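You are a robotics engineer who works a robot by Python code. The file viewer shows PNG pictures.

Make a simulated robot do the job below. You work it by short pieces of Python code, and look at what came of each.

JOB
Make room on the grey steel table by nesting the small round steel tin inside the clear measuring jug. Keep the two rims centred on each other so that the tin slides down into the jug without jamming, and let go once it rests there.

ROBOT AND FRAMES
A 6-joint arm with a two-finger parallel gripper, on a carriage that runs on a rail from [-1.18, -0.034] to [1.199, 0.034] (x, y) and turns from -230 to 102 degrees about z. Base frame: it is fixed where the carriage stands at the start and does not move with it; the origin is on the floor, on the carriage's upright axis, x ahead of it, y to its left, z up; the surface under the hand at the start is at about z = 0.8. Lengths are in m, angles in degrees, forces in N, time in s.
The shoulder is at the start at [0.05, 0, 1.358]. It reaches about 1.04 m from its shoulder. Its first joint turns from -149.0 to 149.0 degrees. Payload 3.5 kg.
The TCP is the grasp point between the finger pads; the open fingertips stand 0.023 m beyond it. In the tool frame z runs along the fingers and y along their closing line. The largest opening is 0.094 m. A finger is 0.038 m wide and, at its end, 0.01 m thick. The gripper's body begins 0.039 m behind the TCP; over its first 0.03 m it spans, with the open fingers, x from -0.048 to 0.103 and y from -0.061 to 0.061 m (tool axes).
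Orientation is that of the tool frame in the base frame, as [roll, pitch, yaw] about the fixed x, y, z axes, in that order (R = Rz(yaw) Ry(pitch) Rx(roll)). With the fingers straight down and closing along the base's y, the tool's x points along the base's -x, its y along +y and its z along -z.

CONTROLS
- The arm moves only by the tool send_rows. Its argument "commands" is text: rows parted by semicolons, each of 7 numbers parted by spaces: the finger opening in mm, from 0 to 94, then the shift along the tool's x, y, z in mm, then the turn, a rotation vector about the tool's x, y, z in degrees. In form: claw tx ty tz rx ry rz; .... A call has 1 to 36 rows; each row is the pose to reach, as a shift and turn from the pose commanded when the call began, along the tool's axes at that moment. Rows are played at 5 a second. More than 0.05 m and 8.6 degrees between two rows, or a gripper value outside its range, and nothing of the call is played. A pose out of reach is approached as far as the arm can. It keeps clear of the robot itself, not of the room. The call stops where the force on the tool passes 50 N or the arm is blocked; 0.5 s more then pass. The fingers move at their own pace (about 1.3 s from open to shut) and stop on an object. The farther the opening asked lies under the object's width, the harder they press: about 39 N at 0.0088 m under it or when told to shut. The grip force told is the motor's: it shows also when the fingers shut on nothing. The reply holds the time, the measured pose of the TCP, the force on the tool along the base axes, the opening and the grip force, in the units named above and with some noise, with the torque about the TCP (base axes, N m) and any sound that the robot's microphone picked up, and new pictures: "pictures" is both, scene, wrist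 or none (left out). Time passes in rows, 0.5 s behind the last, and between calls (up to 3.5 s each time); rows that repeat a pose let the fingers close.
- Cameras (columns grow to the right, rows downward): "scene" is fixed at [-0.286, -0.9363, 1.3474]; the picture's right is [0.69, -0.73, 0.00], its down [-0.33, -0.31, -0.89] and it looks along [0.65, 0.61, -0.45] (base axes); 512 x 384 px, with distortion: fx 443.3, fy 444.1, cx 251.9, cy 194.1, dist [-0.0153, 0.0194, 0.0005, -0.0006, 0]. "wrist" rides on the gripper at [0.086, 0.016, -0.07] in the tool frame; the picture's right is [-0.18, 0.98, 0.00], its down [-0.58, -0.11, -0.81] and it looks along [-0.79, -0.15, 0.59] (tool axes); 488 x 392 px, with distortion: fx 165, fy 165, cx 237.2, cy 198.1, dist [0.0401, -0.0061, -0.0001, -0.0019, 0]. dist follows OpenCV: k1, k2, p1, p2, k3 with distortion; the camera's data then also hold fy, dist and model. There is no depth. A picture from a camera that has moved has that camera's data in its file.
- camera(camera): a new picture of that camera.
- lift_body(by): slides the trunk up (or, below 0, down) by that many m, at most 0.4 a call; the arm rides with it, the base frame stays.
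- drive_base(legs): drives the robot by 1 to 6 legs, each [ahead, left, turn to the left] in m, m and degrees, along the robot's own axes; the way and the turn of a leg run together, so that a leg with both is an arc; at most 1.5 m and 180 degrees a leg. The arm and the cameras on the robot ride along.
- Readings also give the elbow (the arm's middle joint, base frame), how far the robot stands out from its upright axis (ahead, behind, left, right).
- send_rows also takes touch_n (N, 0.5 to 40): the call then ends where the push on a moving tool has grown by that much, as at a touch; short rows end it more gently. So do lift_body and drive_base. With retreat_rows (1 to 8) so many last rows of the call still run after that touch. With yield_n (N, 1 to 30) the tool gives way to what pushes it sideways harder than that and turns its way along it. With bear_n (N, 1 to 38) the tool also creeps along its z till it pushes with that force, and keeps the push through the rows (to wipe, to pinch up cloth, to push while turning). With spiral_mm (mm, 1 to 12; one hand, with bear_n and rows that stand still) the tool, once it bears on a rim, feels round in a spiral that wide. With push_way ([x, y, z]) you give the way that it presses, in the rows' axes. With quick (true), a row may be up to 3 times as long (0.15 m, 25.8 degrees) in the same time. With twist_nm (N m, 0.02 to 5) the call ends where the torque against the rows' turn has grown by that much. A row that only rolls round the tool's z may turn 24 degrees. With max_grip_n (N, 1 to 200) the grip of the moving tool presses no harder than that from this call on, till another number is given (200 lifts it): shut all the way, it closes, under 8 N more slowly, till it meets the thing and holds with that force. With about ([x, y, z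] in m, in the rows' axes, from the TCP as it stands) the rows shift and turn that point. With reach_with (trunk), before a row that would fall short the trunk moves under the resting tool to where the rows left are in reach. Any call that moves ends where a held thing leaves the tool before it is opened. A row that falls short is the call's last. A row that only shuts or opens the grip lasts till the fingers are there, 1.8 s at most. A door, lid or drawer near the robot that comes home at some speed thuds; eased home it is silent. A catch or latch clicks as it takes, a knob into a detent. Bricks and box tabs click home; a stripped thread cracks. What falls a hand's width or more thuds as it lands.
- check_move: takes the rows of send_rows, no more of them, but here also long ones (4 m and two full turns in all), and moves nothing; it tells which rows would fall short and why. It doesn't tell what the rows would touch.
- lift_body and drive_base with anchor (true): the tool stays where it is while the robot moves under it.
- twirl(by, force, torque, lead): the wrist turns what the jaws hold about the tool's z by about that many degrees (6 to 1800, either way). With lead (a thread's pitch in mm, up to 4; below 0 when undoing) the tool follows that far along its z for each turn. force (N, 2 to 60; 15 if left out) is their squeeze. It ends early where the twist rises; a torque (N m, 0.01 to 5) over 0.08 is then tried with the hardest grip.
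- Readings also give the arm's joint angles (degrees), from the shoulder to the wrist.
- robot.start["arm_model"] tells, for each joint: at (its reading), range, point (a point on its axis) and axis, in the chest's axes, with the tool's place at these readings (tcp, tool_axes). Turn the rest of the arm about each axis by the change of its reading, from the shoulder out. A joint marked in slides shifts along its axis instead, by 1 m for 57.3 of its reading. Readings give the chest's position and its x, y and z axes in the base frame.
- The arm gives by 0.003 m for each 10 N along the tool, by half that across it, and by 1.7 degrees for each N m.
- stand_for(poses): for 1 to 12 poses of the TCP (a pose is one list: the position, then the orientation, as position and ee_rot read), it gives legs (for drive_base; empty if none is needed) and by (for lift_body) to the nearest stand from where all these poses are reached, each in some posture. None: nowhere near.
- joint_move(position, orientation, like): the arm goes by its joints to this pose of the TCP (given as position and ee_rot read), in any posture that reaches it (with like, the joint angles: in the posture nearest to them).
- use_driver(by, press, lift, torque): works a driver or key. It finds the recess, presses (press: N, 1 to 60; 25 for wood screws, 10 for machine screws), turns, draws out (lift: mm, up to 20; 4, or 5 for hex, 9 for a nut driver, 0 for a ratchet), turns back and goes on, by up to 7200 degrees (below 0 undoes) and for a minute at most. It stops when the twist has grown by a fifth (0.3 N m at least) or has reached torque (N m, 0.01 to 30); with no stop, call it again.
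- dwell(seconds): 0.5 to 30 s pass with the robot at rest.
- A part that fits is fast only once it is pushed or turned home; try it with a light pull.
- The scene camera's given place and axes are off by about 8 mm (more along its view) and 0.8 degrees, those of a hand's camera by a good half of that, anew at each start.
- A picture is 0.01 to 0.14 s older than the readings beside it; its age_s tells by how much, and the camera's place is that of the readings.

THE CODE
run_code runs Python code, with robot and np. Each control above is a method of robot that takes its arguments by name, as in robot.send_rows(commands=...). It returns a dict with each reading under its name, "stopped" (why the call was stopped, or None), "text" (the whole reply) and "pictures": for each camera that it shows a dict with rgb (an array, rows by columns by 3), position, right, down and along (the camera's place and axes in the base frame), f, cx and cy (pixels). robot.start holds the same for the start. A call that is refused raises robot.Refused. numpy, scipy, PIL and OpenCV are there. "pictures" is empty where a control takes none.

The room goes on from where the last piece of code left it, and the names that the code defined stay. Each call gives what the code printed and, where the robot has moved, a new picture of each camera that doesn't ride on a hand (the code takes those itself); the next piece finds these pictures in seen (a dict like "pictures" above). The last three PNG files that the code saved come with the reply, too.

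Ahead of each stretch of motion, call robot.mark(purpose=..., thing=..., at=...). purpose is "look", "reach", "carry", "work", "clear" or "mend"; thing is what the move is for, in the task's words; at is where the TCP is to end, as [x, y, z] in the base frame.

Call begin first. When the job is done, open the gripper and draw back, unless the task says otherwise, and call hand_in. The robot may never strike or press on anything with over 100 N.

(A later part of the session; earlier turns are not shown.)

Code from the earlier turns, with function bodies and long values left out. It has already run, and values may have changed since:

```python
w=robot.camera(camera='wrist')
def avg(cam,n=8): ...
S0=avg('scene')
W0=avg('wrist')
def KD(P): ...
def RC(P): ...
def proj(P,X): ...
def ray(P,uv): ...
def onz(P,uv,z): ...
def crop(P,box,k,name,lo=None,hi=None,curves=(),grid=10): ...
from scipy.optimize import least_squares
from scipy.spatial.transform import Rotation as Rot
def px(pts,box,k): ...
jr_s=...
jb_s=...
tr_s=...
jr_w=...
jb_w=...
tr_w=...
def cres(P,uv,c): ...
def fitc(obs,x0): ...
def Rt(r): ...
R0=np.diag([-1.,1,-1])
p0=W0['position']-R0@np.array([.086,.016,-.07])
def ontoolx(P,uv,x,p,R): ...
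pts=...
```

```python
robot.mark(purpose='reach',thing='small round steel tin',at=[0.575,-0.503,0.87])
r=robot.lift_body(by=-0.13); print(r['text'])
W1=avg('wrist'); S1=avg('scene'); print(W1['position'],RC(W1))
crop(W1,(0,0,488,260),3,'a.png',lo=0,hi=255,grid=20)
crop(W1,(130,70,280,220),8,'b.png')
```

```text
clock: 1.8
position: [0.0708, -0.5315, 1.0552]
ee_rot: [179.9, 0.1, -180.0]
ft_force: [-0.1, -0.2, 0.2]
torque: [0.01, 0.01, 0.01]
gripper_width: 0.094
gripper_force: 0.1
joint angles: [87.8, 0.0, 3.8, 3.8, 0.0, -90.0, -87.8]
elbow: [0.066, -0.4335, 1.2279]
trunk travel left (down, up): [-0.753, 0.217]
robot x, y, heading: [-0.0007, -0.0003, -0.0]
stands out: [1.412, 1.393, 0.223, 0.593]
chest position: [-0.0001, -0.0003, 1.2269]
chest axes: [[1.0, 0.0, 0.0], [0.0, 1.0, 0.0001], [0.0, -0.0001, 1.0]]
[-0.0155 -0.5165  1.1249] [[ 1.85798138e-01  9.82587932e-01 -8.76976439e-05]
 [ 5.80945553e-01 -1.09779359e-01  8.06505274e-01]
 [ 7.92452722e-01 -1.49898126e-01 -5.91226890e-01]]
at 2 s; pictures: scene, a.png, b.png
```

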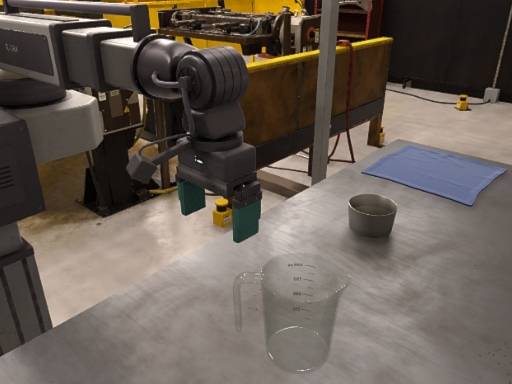

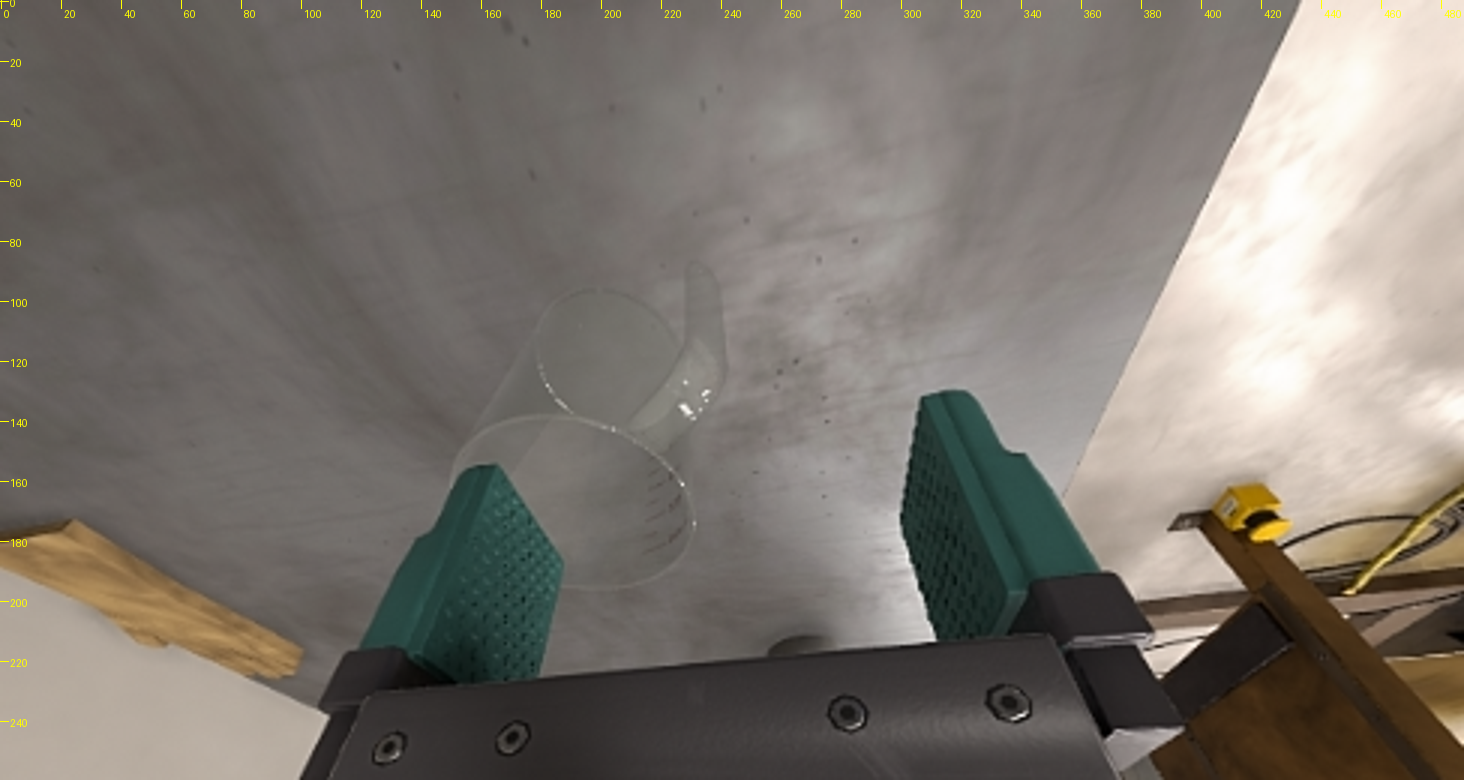

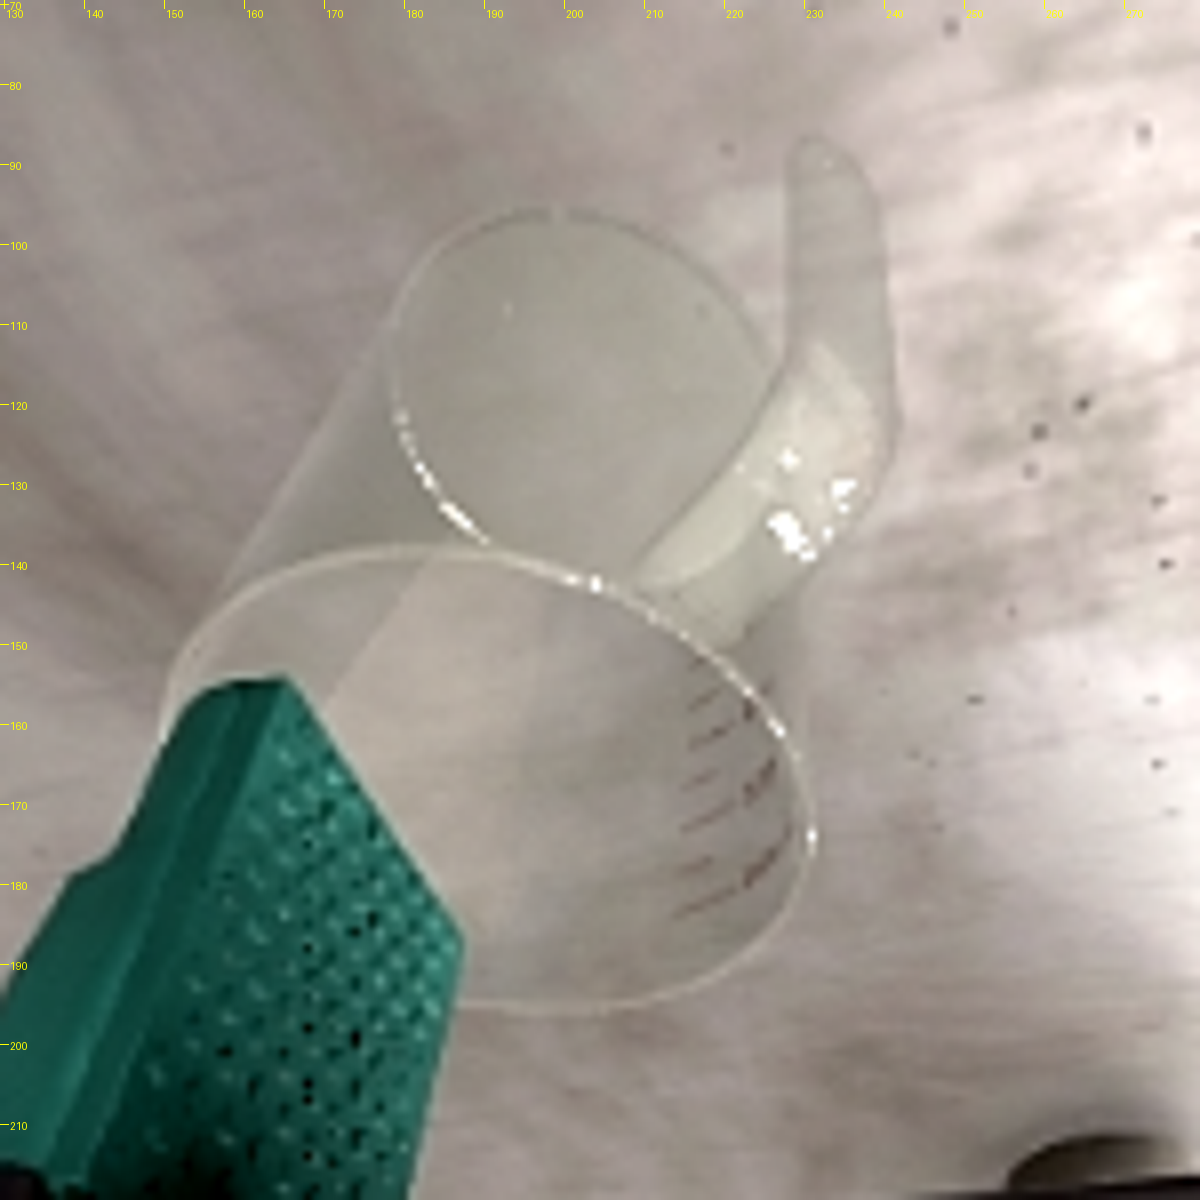

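```python
jr_w1=px([(170,680),(200,628),(250,588),(320,561),(400,549),(480,553),(570,578),(597,584),(655,617),(748,690),(779,730),(800,770),(812,838),(795,900),(750,960),(680,998),(600,1012),(520,1011)],(130,70),8)
jb_w1=px([(402,420),(420,466),(430,483),(455,513),(484,538),(394,340),(410,285),(450,243),(500,220),(560,212),(620,224),(680,255),(730,300),(760,345)],(130,70),8)
print(fitc([(W0,jr_w),(W1,jr_w1)],[.15,-.62,.95,.058]))
print(fitc([(W0,jb_w),(W1,jb_w1)],[.15,-.62,.8,.05]))
cmd=np.array([0.0705,-0.5326])
def rows_xy(d,g0,g1,n):
    out=[]
    for i in range(1,n+1):
        t=i/n; s=t*t*(3-2*t)
        out.append(f"{g0+(g1-g0)*t:.1f} {-d[0]*s*1000:.2f} {d[1]*s*1000:.2f} 0 0 0 0")
    return '; '.join(out)
tgt=np.array([0.185,-0.526])
r=robot.send_rows(commands=rows_xy(tgt-cmd,94,94,5)); cmd=tgt; print(r['text'])
W2=avg('wrist'); S2=avg('scene'); print(W2['position'],RC(W2))
crop(W2,(0,0,488,260),3,'a.png',lo=0,hi=255,grid=20)
crop(W2,(60,0,230,160),8,'b.png')
```

```text
(array([ 0.14822466, -0.61636871,  0.946129  ,  0.05838926]), np.float64(0.4626576395391674))
(array([ 0.15000602, -0.61626065,  0.80321946,  0.04825028]), np.float64(0.5233342808537856))
clock: 3.2
position: [0.184, -0.5264, 1.0564]
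ee_rot: [179.9, 0.0, -180.0]
ft_force: [0.2, -0.3, 0.9]
torque: [0.01, 0.04, 0.0]
gripper_width: 0.094
gripper_force: 0.1
joint angles: [75.6, 0.0, 4.1, 4.1, -0.1, -90.0, -75.6]
elbow: [0.1585, -0.4295, 1.2265]
joints allow a turn about the tool's z of: [240.0, -90.0]
trunk travel left (down, up): [-0.753, 0.217]
robot x, y, heading: [-0.0007, -0.0003, -0.0]
stands out: [1.412, 1.393, 0.223, 0.587]
chest position: [-0.0003, -0.0002, 1.2276]
chest axes: [[1.0, 0.0, 0.0], [0.0, 1.0, 0.0], [0.0, 0.0, 1.0]]
[ 0.0989 -0.5103  1.1272] [[ 1.85294732e-01  9.82682766e-01 -6.66364578e-04]
 [ 5.84016752e-01 -1.09576830e-01  8.04311725e-01]
 [ 7.90310253e-01 -1.49423893e-01 -5.94207206e-01]]
at 3 s; pictures: scene, a.png, b.png
```

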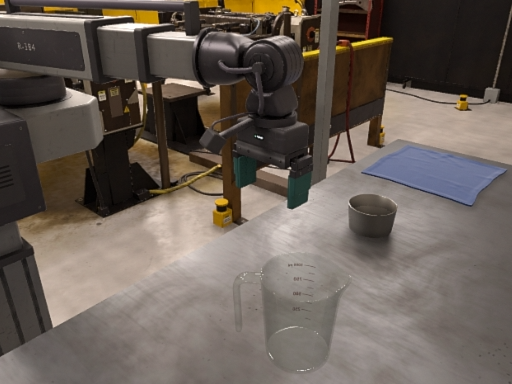

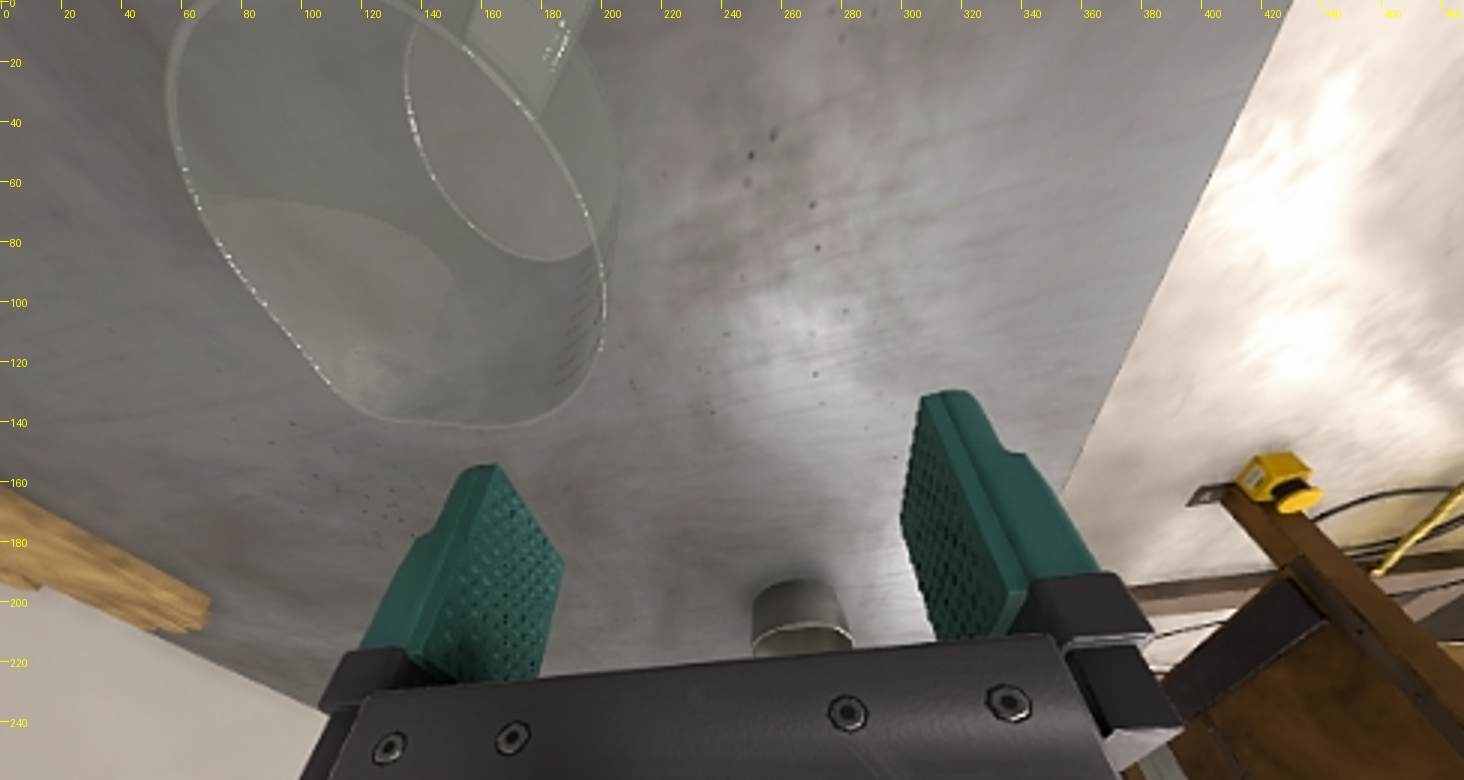

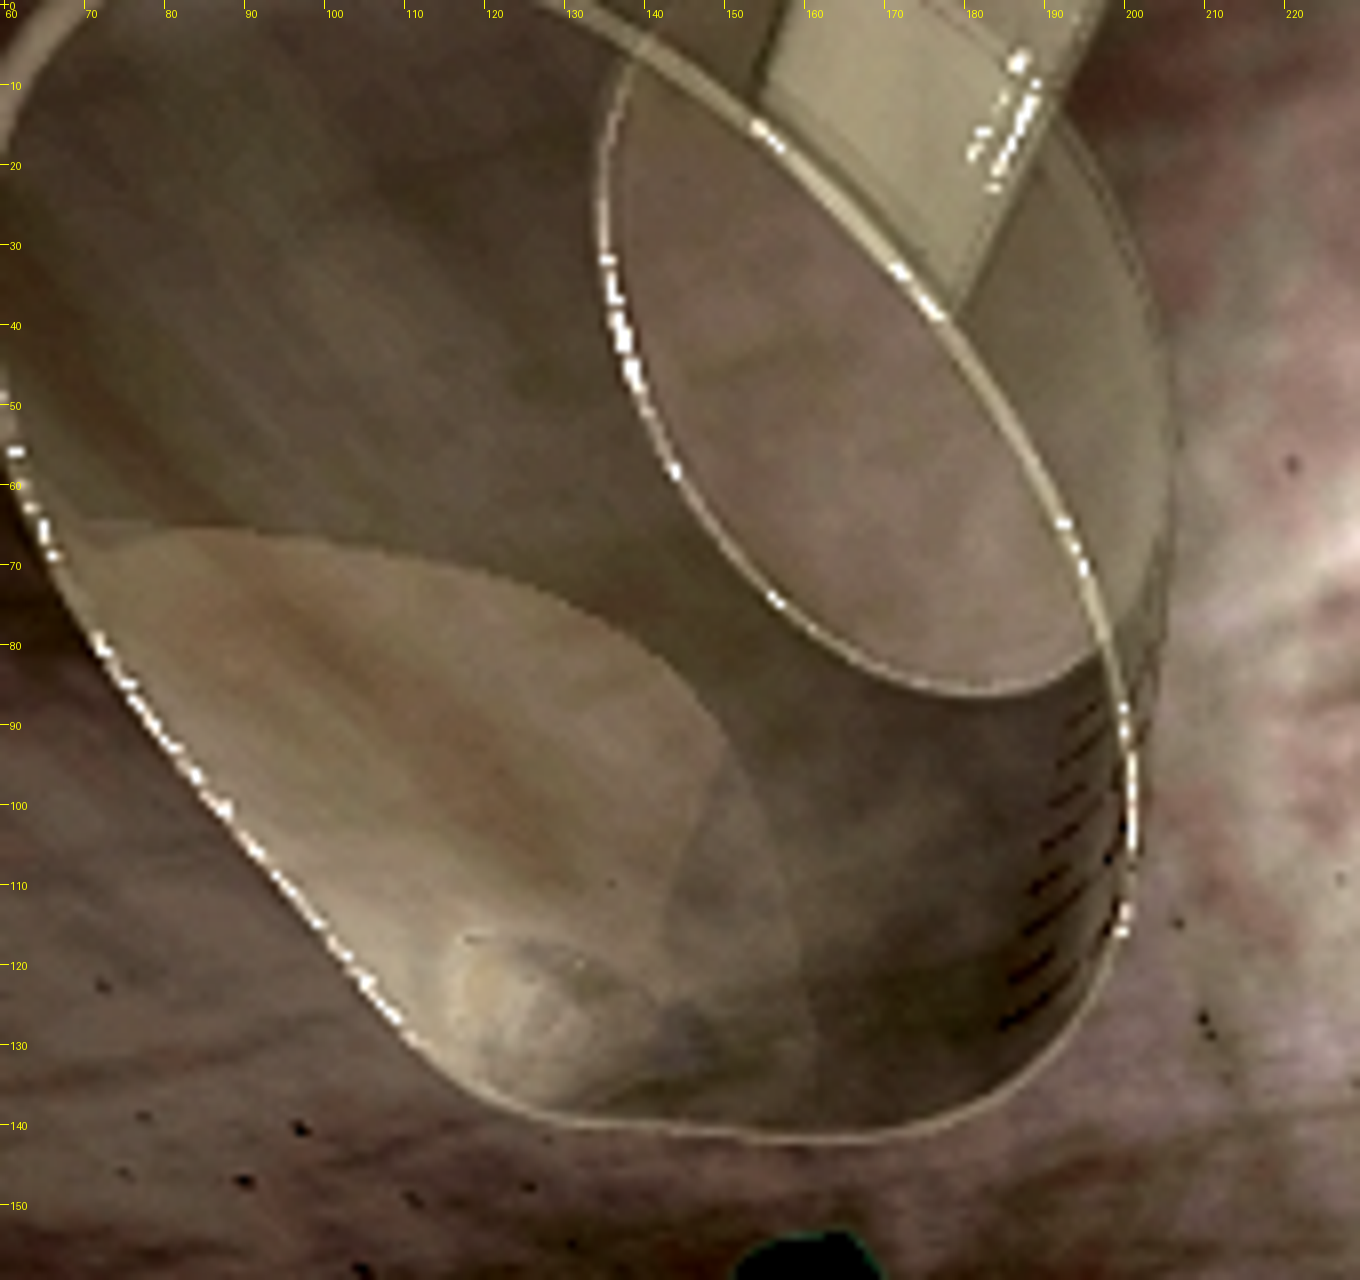

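```python
jr_w2=px([(60,20),(20,75),(15,452),(43,530),(600,20),(680,72),(760,130),(830,195),(900,272),(935,310),(1000,405),(1063,523),(1083,568),(1105,640),(1124,720),(1131,780),(1131,835),(1122,925),(1090,1010),(1030,1083),(950,1123)],(60,0),8)
jb_w2=px([(620,100),(603,190),(608,260),(623,335),(632,372),(675,472),(720,545),(776,601),(850,657),(920,686),(990,692),(1060,677),(1150,570),(1166,450),(1150,320),(1110,210)],(60,0),8)
print(fitc([(W0,jr_w),(W1,jr_w1),(W2,jr_w2)],[.15,-.62,.95,.058]))
print(fitc([(W0,jb_w),(W1,jb_w1),(W2,jb_w2)],[.15,-.62,.8,.05]))
tgt=np.array([0.573,-0.503])
c=rows_xy(tgt-cmd,94,60,13); print(robot.check_move(commands=c)['text'])
r=robot.send_rows(commands=c); cmd=tgt; print(r['text'])
W3=avg('wrist'); S3=avg('scene'); print(W3['position'],RC(W3))
crop(W3,(0,0,488,260),3,'a.png',lo=0,hi=255,grid=20)
crop(W3,(190,10,330,130),9,'b.png')
```

```text
(array([ 0.15045997, -0.61727676,  0.94328113,  0.05904514]), np.float64(0.5975642871391974))
(array([ 0.15064656, -0.61683989,  0.8014728 ,  0.04828017]), np.float64(0.5257150402147946))
every row is in reach
clock: 6.2
position: [0.5733, -0.5039, 1.057]
ee_rot: [180.0, 0.0, 179.8]
ft_force: [0.2, 0.2, -0.2]
torque: [0.01, 0.03, 0.01]
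gripper_width: 0.06
gripper_force: 0.1
joint angles: [44.0, 0.0, 9.3, 9.3, 0.1, -89.9, -43.8]
elbow: [0.503, -0.4355, 1.2289]
joints allow a turn about the tool's z of: [210.0, -120.0]
trunk travel left (down, up): [-0.753, 0.217]
robot x, y, heading: [-0.0007, -0.0003, -0.0]
stands out: [1.412, 1.394, 0.223, 0.556]
chest position: [-0.0002, -0.0002, 1.2276]
chest axes: [[1.0, 0.0, -0.0001], [0.0, 1.0, 0.0], [0.0001, 0.0, 1.0]]
[ 0.486  -0.4866  1.127 ] [[ 0.18640492  0.98247218  0.00127319]
 [ 0.58010734 -0.11110974  0.80692633]
 [ 0.79292413 -0.14967645 -0.59065073]]
at 6 s; pictures: scene, a.png, b.png
```

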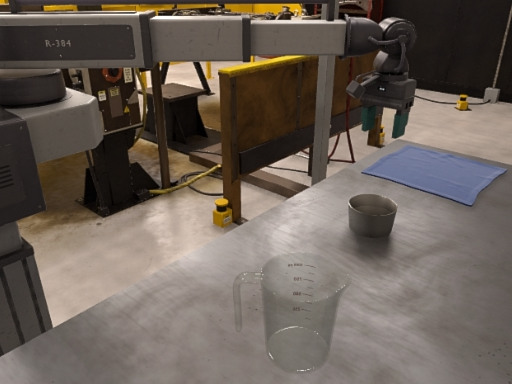

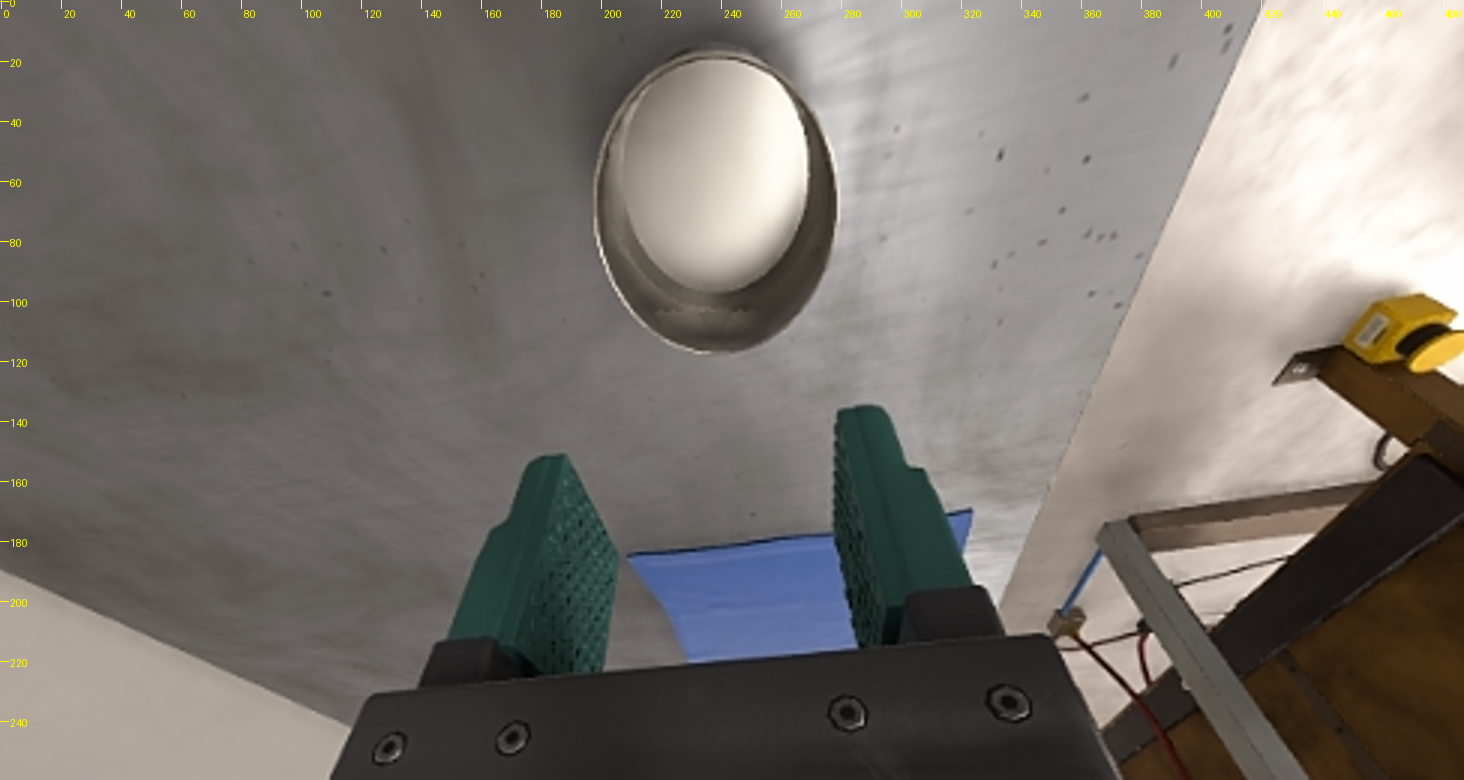

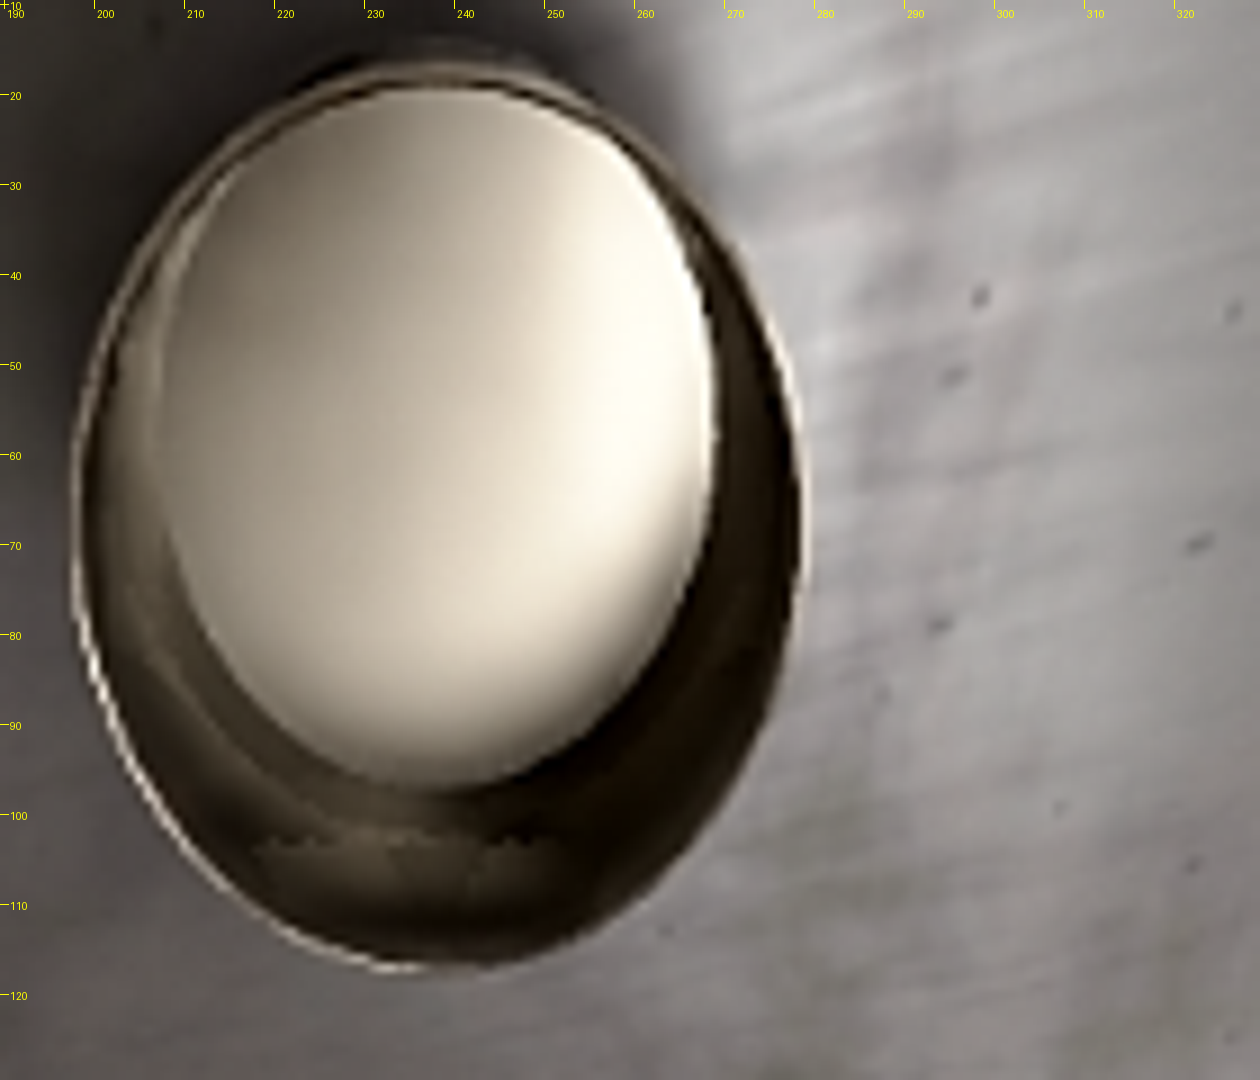

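```python
tr_w3=px([(76,520),(80,600),(95,665),(113,718),(138,773),(172,826),(225,888),(300,938),(390,967),(470,968),(560,943),(660,875),(740,765),(785,650),(805,520),(797,410),(765,315),(710,215),(630,135),(540,86),(440,70),(350,83),(270,124),(190,200),(130,290),(92,390)],(190,10),9)
tb_w3=px([(163,400),(170,520),(205,625),(270,718),(350,773),(440,792),(530,771),(610,712),(675,620),(708,520),(717,410),(700,290),(660,190),(185,280)],(190,10),9)
print(fitc([(W0,tr_w),(W3,tr_w3)],[.57,-.5,.86,.054]))
for z in (.85,.855,.86,.865):
    q=least_squares(lambda c:cres(W3,tr_w3,[c[0],c[1],z,c[2]]),[.57,-.5,.05]); print(z,q.x.round(4),np.std(q.fun).round(2))
for z in (.798,.802,.806):
    q=least_squares(lambda c:cres(W3,tb_w3,[c[0],c[1],z,c[2]]),[.57,-.5,.05]); print(z,q.x.round(4),np.std(q.fun).round(2))
```

```text
(array([ 0.57283569, -0.50154103,  0.85889877,  0.05377274]), np.float64(1.0785602435796318))
0.85 [ 0.5757 -0.5014  0.0557] 0.29
0.855 [ 0.5741 -0.5011  0.0547] 0.28
0.86 [ 0.5725 -0.5009  0.0537] 0.28
0.865 [ 0.5709 -0.5006  0.0527] 0.27
0.798 [ 0.5744 -0.5008  0.0484] 0.32
0.802 [ 0.5733 -0.5006  0.0478] 0.32
0.806 [ 0.5722 -0.5004  0.0472] 0.32
at 6 s; pictures: none, as the robot has not moved
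```

```python
r=robot.lift_body(by=-0.15); print(r['text'])
W4=avg('wrist'); S4=avg('scene'); print(W4['position'],RC(W4))
crop(W4,(150,50,330,210),8,'b.png')
crop(S4,(320,110,440,250),8,'c.png')
```

```text
clock: 8.2
position: [0.5725, -0.5032, 0.9053]
ee_rot: [180.0, 0.1, 179.8]
ft_force: [0.6, -0.2, -0.4]
torque: [-0.02, 0.01, 0.03]
gripper_width: 0.06
gripper_force: 0.0
joint angles: [44.0, 0.0, 9.3, 9.3, 0.1, -89.9, -43.8]
elbow: [0.4987, -0.4354, 1.0777]
trunk travel left (down, up): [-0.603, 0.367]
robot x, y, heading: [-0.0007, -0.0003, -0.0]
stands out: [1.412, 1.394, 0.223, 0.556]
chest position: [-0.0002, -0.0006, 1.0774]
chest axes: [[1.0, 0.0, -0.0001], [0.0, 1.0, 0.0], [0.0001, 0.0, 1.0]]
[ 0.4861 -0.4873  0.975 ] [[ 1.86850381e-01  9.82388325e-01  3.39301688e-04]
 [ 5.78667936e-01 -1.10341806e-01  8.08064419e-01]
 [ 7.93870490e-01 -1.50790801e-01 -5.89094033e-01]]
at 8 s; pictures: scene, b.png, c.png
```

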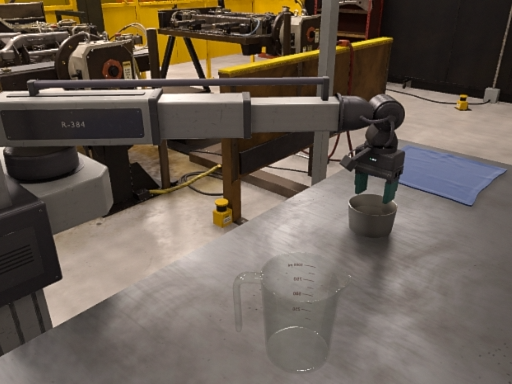

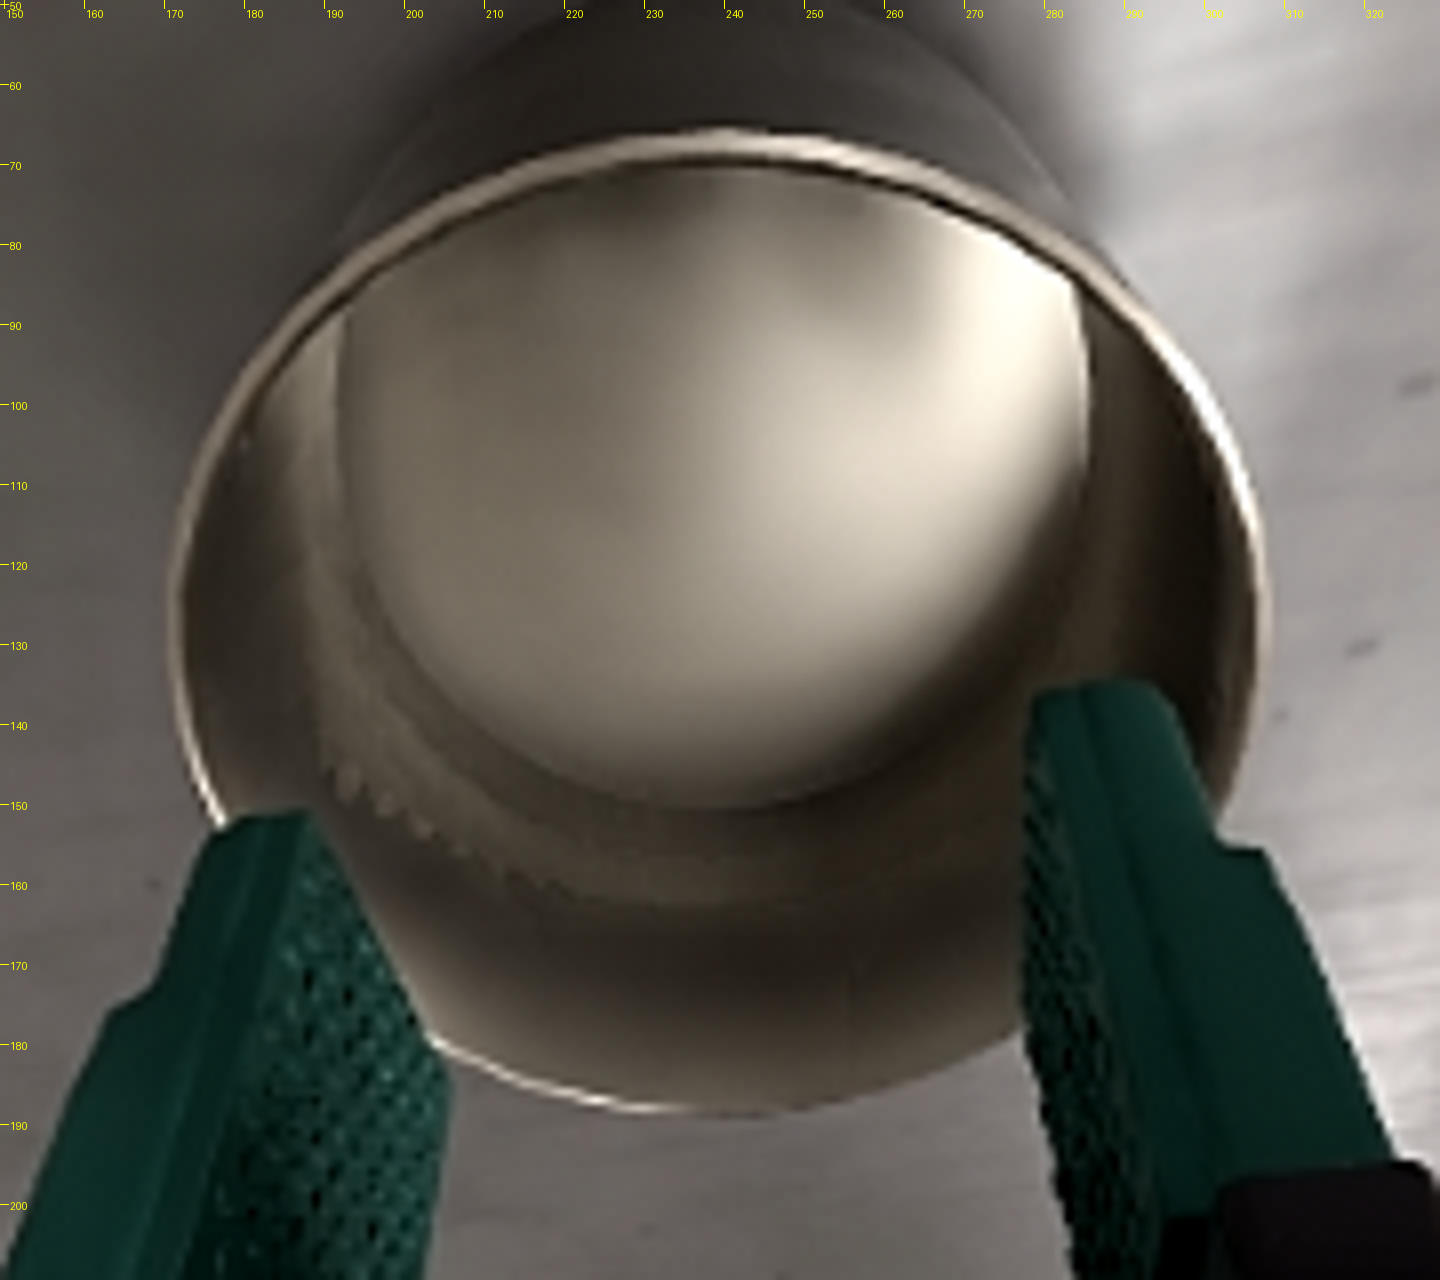

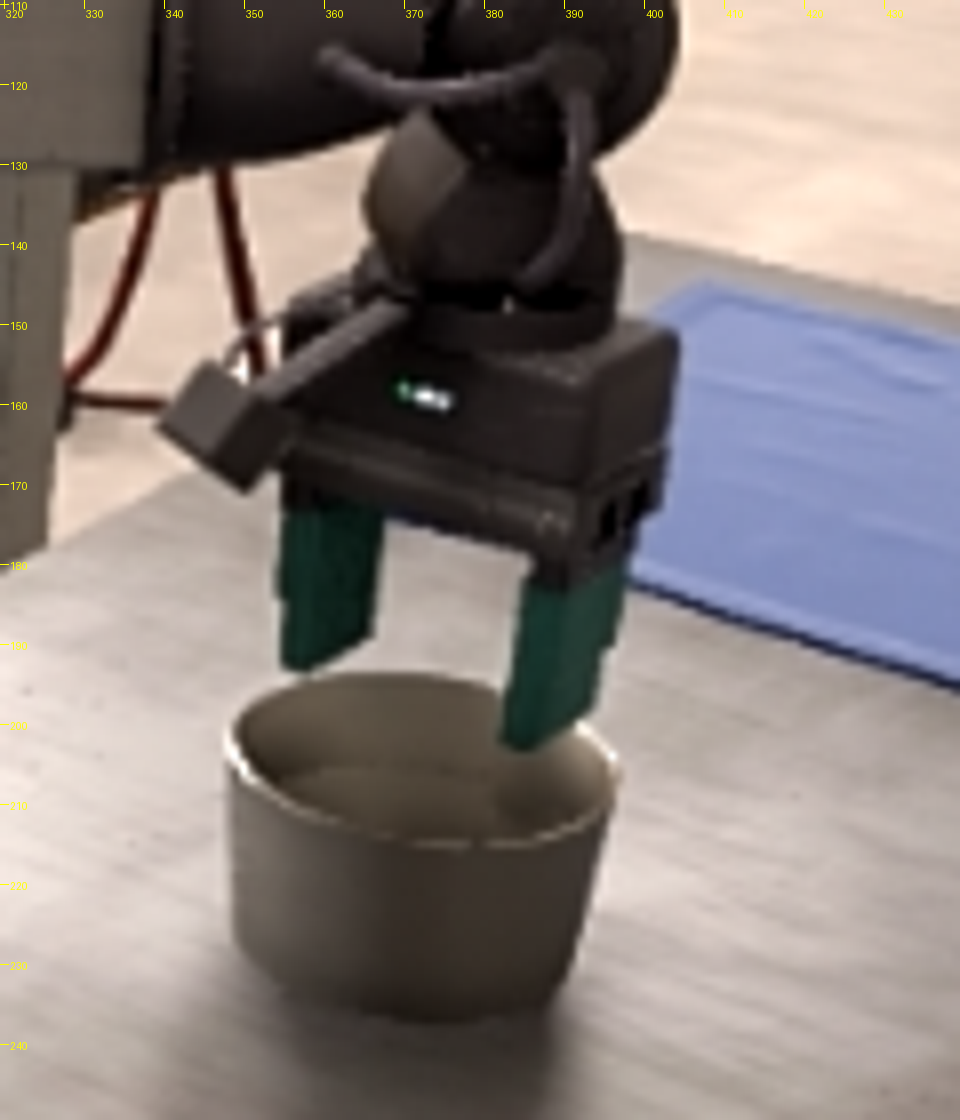

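```python
D=(150,50)
tr_w4=px([(220,822),(196,765),(178,680),(175,600),(190,510),(230,415),(290,330),(380,250),(480,194),(600,155),(730,141),(850,157),(960,196),(1080,265),(1160,345),(1215,425),(1250,520),(1264,610),(1255,700),(1228,790),(440,1043),(520,1080),(590,1100),(650,1108),(740,1110),(850,1095),(950,1063)],D,8)
tb_w4=px([(345,320),(337,400),(343,490),(375,590),(430,680),(510,752),(610,798),(710,812),(820,798),(910,755),(1075,295),(1090,390),(1086,470)],D,8)
# finger pad corners in wrist pictures: (sx, sy, which z, opening)
fw=[(px([(176,138)],(285,115),8)[0],1,1,'tip',.094),(px([(121,462)],(285,115),8)[0],-1,1,'tip',.094),(px([(410,658)],(285,115),8)[0],1,1,'top',.094),
    (px([(608,118)],(90,140),8)[0],1,-1,'tip',.094),(px([(786,382)],(90,140),8)[0],-1,-1,'tip',.094),(px([(402,622)],(90,140),8)[0],1,-1,'top',.094),
    (px([(1032,692)],D,8)[0],1,1,'tip',.060),(px([(309,808)],D,8)[0],1,-1,'tip',.060),(px([(453,1078)],D,8)[0],-1,-1,'tip',.060),(px([(1021,1010)],D,8)[0],-1,1,'tip',.060)]
Rc0=RC(W0)@R0   # camera rows in tool axes (nominal)
def toolpose(P):
    R=RC(P).T@Rc0; return P['position']-R@np.array([.086,.016,-.07]),R
def corrW(P,m,e=None):
    p,R=toolpose(P)
    if e is not None: p=p+e[:3]; R=Rot.from_rotvec(e[3:]).as_matrix()@R
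    Q=dict(P); Q['position']=p+R@(np.array([.086,.016,-.07])+m[:3])
    M=(R@Rot.from_rotvec(m[3:]).as_matrix()@Rc0.T).T
    Q['right'],Q['down'],Q['along']=M; return Q
def corrS(P,m):
    Q=dict(P); Q['position']=P['position']+m[:3]; M=(Rot.from_rotvec(m[3:]).as_matrix()@RC(P).T).T
    Q['right'],Q['down'],Q['along']=M; return Q
def circ(c,n=360):
    t=np.linspace(0,2*np.pi,n,endpoint=False); return np.c_[c[0]+c[3]*np.cos(t),c[1]+c[3]*np.sin(t),np.full(n,c[2])]
def pres(P,uv,c):
    f=cres(P,uv,c); gx=cres(P,uv+[.1,0],c)-f; gy=cres(P,uv+[0,.1],c)-f
    return f/(np.hypot(gx,gy)*10)
Ws=[W0,W1,W2,W3,W4]
for P in Ws: p,R=toolpose(P); print(p.round(4),Rot.from_matrix(R0.T@R).as_rotvec(degrees=True).round(2))
def unpack(x):
    return dict(m=x[0:6],s=x[6:12],jr=[x[12],x[13],x[14],x[15]],jb=[x[12],x[13],x[16],x[17]],tr=[x[18],x[19],x[20],x[21]],tb=[x[18],x[19],x[22],x[23]],f=x[24:28],e=x[28:].reshape(-1,6))
def resid(x):
    u=unpack(x); Wc=[corrW(P,u['m'],e) for P,e in zip(Ws,u['e'])]; Sc=corrS(S0,u['s'])
    o=[pres(Wc[0],jr_w,u['jr']),pres(Wc[1],jr_w1,u['jr']),pres(Wc[2],jr_w2,u['jr']),pres(Sc,jr_s,u['jr']),
       pres(Wc[0],jb_w,u['jb']),pres(Wc[1],jb_w1,u['jb']),pres(Wc[2],jb_w2,u['jb']),pres(Sc,jb_s,u['jb']),
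       pres(Wc[0],tr_w,u['tr']),pres(Wc[3],tr_w3,u['tr']),pres(Wc[4],tr_w4,u['tr']),pres(Sc,tr_s,u['tr']),
       pres(Wc[3],tb_w3,u['tb']),pres(Wc[4],tb_w4,u['tb'])]
    o=[a/.4 for a in o]
    a,zt,zu,ey=u['f']; Q=corrW(W0,u['m']); p,R=toolpose(W0)
    for uv,sx,sy,wz,op in fw:
        o.append((proj(Q,p+R@np.array([sx*a,sy*(op/2+ey),zt if wz=='tip' else zu]))[0]-uv)/.6)
    o+= [u['m'][:3]/.003,u['m'][3:]/np.radians(.35),u['s'][:3]/.007,u['s'][3:]/np.radians(.6),[(a-.019)/.0005,(zt-.023)/.0007,ey/.0005],(u['e'][:,:3]/.0005).ravel(),(u['e'][:,3:]/np.radians(.08)).ravel()]
    return np.concatenate(o)
x0=np.r_[np.zeros(12),.15,-.617,.945,.059,.802,.048,.573,-.501,.859,.054,.802,.048,.019,.023,-.025,0,np.zeros(30)]
q=least_squares(resid,x0,x_scale=1e-3); U=unpack(q.x); sd=unpack(np.sqrt(np.diag(np.linalg.inv(q.jac.T@q.jac))))
for k in U:
    if k!='e': print(k,(np.array(U[k])*1000).round(1),(np.array(sd[k])*1000).round(1))
print(np.std(q.fun)); print((U['e']*1000).round(1))
```

```text
[ 0.0705 -0.5326  1.1851] [0. 0. 0.]
[ 0.0705 -0.5325  1.055 ] [ 0.01 -0.03  0.01]
[ 0.1847 -0.5263  1.0569] [ 0.    0.18 -0.01]
[ 0.5721 -0.5026  1.0571] [-0.06 -0.09  0.05]
[ 0.5723 -0.5034  0.9053] [ 0.02 -0.19  0.08]
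m [-2.5  0.  -1.4 -0.   2.5 -1.9] [0.7 0.3 1.  1.2 1.3 1.9]
s [  7.7  -0.  -11.6  13.6   2.7   7.3] [1.4 3.2 2.2 2.4 1.8 2.7]
jr [ 152.8 -617.3  943.6   59.1] [1.  0.6 1.4 0.3]
jb [ 152.8 -617.3  800.9   48.1] [1.  0.6 2.  0.2]
tr [ 575.8 -501.5  857.9   54.6] [0.9 0.4 1.2 0.2]
tb [ 575.8 -501.5  800.7   48.2] [0.9 0.4 1.5 0.2]
f [ 18.2  23.  -27.8   0.4] [0.2 0.7 0.8 0.4]
0.7194933792025483
[[ 0.3  0.1  0.  -0.8  0.   0.4]
 [ 0.1  0.1 -0.6  0.2  0.1  0.1]
 [-0.4 -0.1  0.5  1.2  0.1 -0.3]
 [ 0.1 -0.6  0.3 -1.2 -0.2 -0. ]
 [-0.1  0.5 -0.3  0.1  0.1  0. ]]
at 8 s; pictures: none, as the robot has not moved
```

```python
robot.mark(purpose='reach',thing='small round steel tin',at=[0.5758,-0.5015,0.8645])
r=robot.lift_body(by=-0.0405); print(r['text'])
d=np.array([0.0034,0.0014])
c='; '.join(f"{g} {-d[0]*s*1000:.2f} {d[1]*s*1000:.2f} 0 0 0 0" for g,s in ((66,.6),(72,1),(76,1),(80,1),(84,1),(84,1),(84,1)))
r=robot.send_rows(commands=c); cmd=cmd+d; print(r['text'])
W5=avg('wrist'); S5=avg('scene'); print(toolpose(W5))
crop(W5,(140,80,340,240),7,'b.png')
crop(S5,(320,120,440,250),8,'c.png')
```

```text
clock: 9.3
position: [0.5734, -0.5025, 0.8657]
ee_rot: [180.0, 0.1, 179.8]
ft_force: [0.0, 0.8, 0.7]
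torque: [-0.02, 0.01, 0.0]
gripper_width: 0.06
gripper_force: 0.0
joint angles: [44.0, 0.0, 9.3, 9.3, 0.1, -89.9, -43.8]
elbow: [0.4991, -0.4333, 1.0377]
trunk travel left (down, up): [-0.562, 0.408]
robot x, y, heading: [-0.0007, -0.0003, -0.0]
stands out: [1.412, 1.393, 0.223, 0.556]
chest position: [0.0013, -0.0015, 1.0371]
chest axes: [[1.0, 0.0, 0.0], [0.0, 1.0, 0.0], [0.0, 0.0, 1.0]]
clock: 20.3
position: [0.5769, -0.5021, 0.8647]
ee_rot: [180.0, 0.0, 179.8]
ft_force: [-0.2, -1.6, -1.3]
mean force: [-0.09, -0.04, -0.84]
torque: [-0.02, 0.01, 0.0]
gripper_width: 0.0768
gripper_force: 0.1
joint angles: [43.7, 0.0, 9.4, 9.4, 0.1, -89.9, -43.5]
elbow: [0.5027, -0.4316, 1.0383]
joints allow a turn about the tool's z of: [210.0, -120.0]
trunk travel left (down, up): [-0.562, 0.408]
robot x, y, heading: [-0.0007, -0.0003, -0.0]
stands out: [1.412, 1.394, 0.223, 0.554]
chest position: [0.0013, -0.0015, 1.0371]
chest axes: [[1.0, 0.0, 0.0], [0.0, 1.0, 0.0], [0.0, 0.0, 1.0]]
(array([ 0.57534718, -0.50187637,  0.86459876]), array([[-9.99996097e-01,  1.38806737e-03,  2.42463014e-03],
       [ 1.38956445e-03,  9.99998845e-01,  6.15871629e-04],
       [-2.42377247e-03,  6.19238406e-04, -9.99996871e-01]]))
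at 26 s; pictures: scene, b.png, c.png
```

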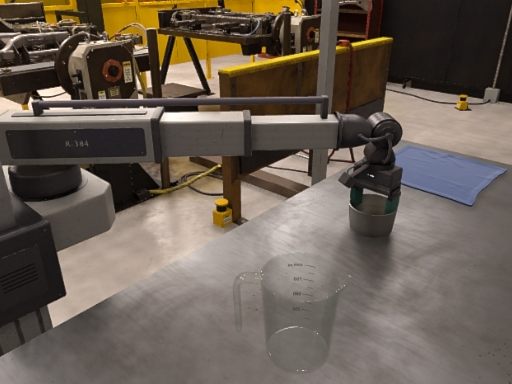

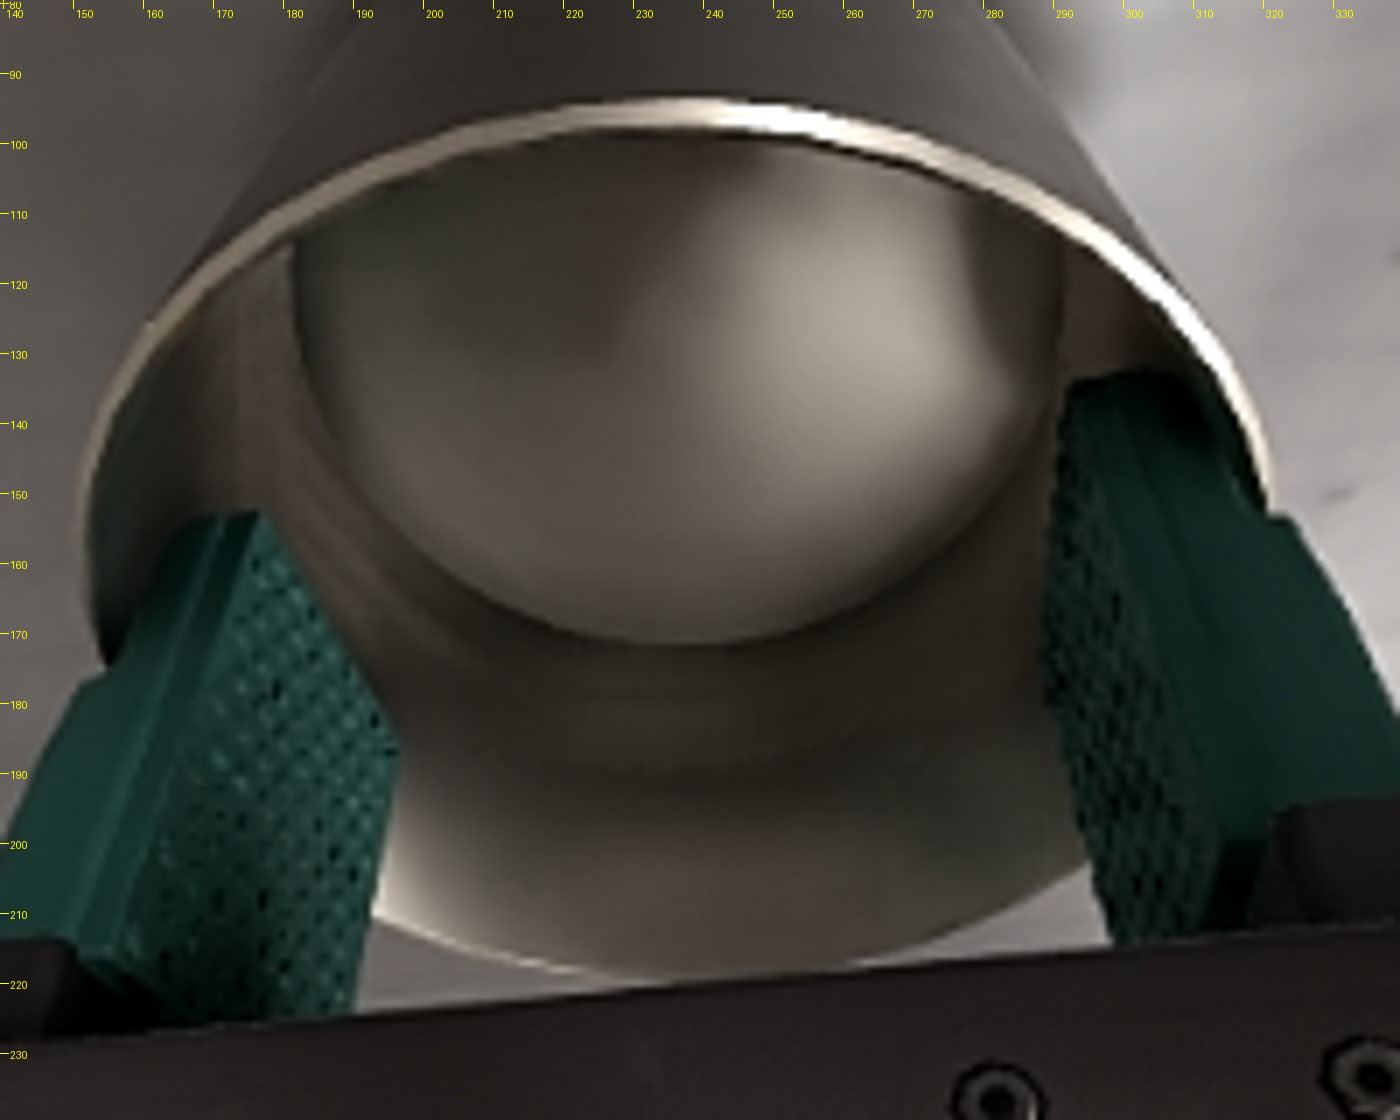

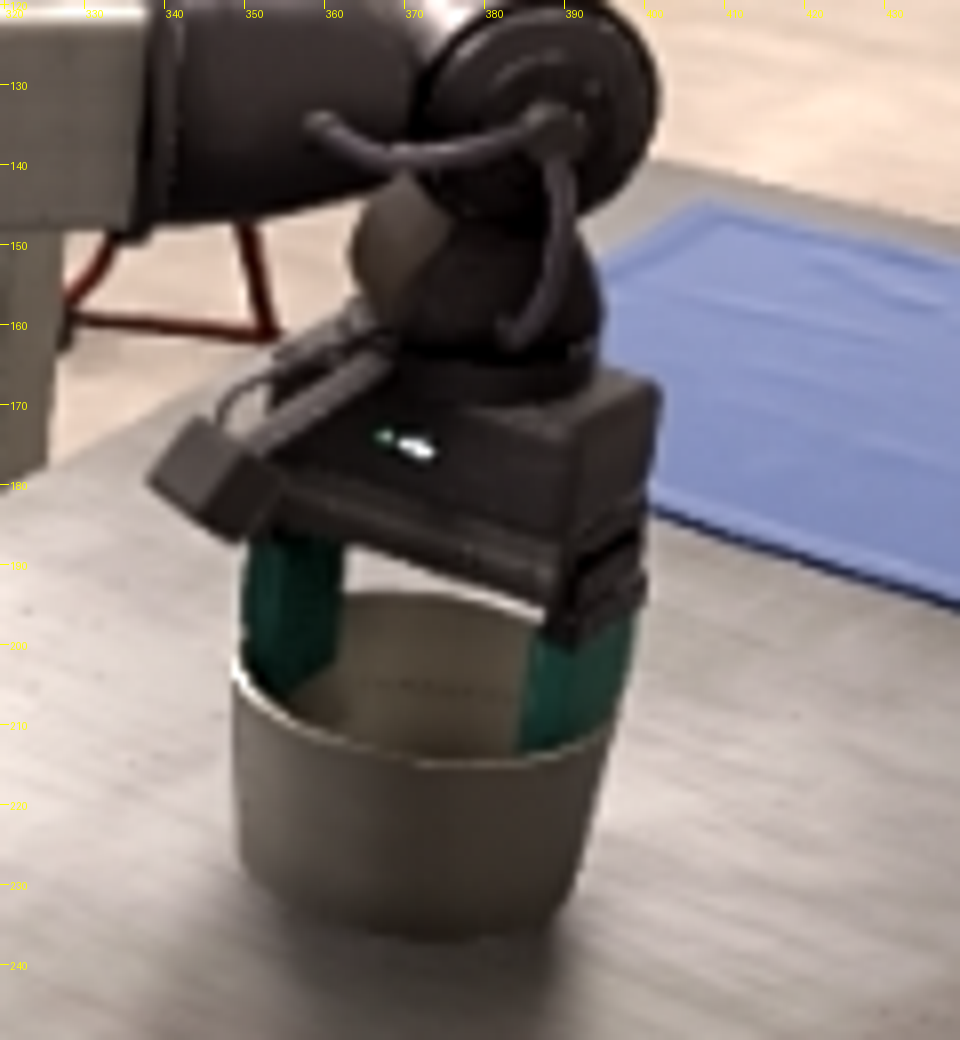

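```python
robot.mark(purpose='carry',thing='small round steel tin',at=[0.1528,-0.6173,0.915])
r=robot.lift_body(by=0.015); print(r['text'])
W6=avg('wrist',3); print(toolpose(W6))
crop(W6,(140,80,340,240),7,'b.png')
```

```text
clock: 27.6
position: [0.5752, -0.502, 0.8808]
ee_rot: [180.0, 0.0, 179.8]
ft_force: [0.3, 0.3, -1.2]
torque: [0.0, -0.04, 0.01]
gripper_width: 0.0768
gripper_force: 0.2
joint angles: [43.7, 0.0, 9.4, 9.4, 0.1, -89.9, -43.5]
elbow: [0.5028, -0.4346, 1.0535]
trunk travel left (down, up): [-0.577, 0.393]
robot x, y, heading: [-0.0007, -0.0003, -0.0]
stands out: [1.412, 1.394, 0.223, 0.555]
chest position: [0.0001, -0.0001, 1.0531]
chest axes: [[1.0, 0.0, -0.0001], [0.0, 1.0, 0.0], [0.0001, 0.0, 1.0]]
(array([ 0.57802681, -0.50230676,  0.88008062]), array([[-9.99995783e-01,  1.84928917e-03,  2.23939764e-03],
       [ 1.85096949e-03,  9.99998007e-01,  7.48507261e-04],
       [-2.23800897e-03,  7.52649161e-04, -9.99997212e-01]]))
at 29 s; pictures: scene, b.png
```

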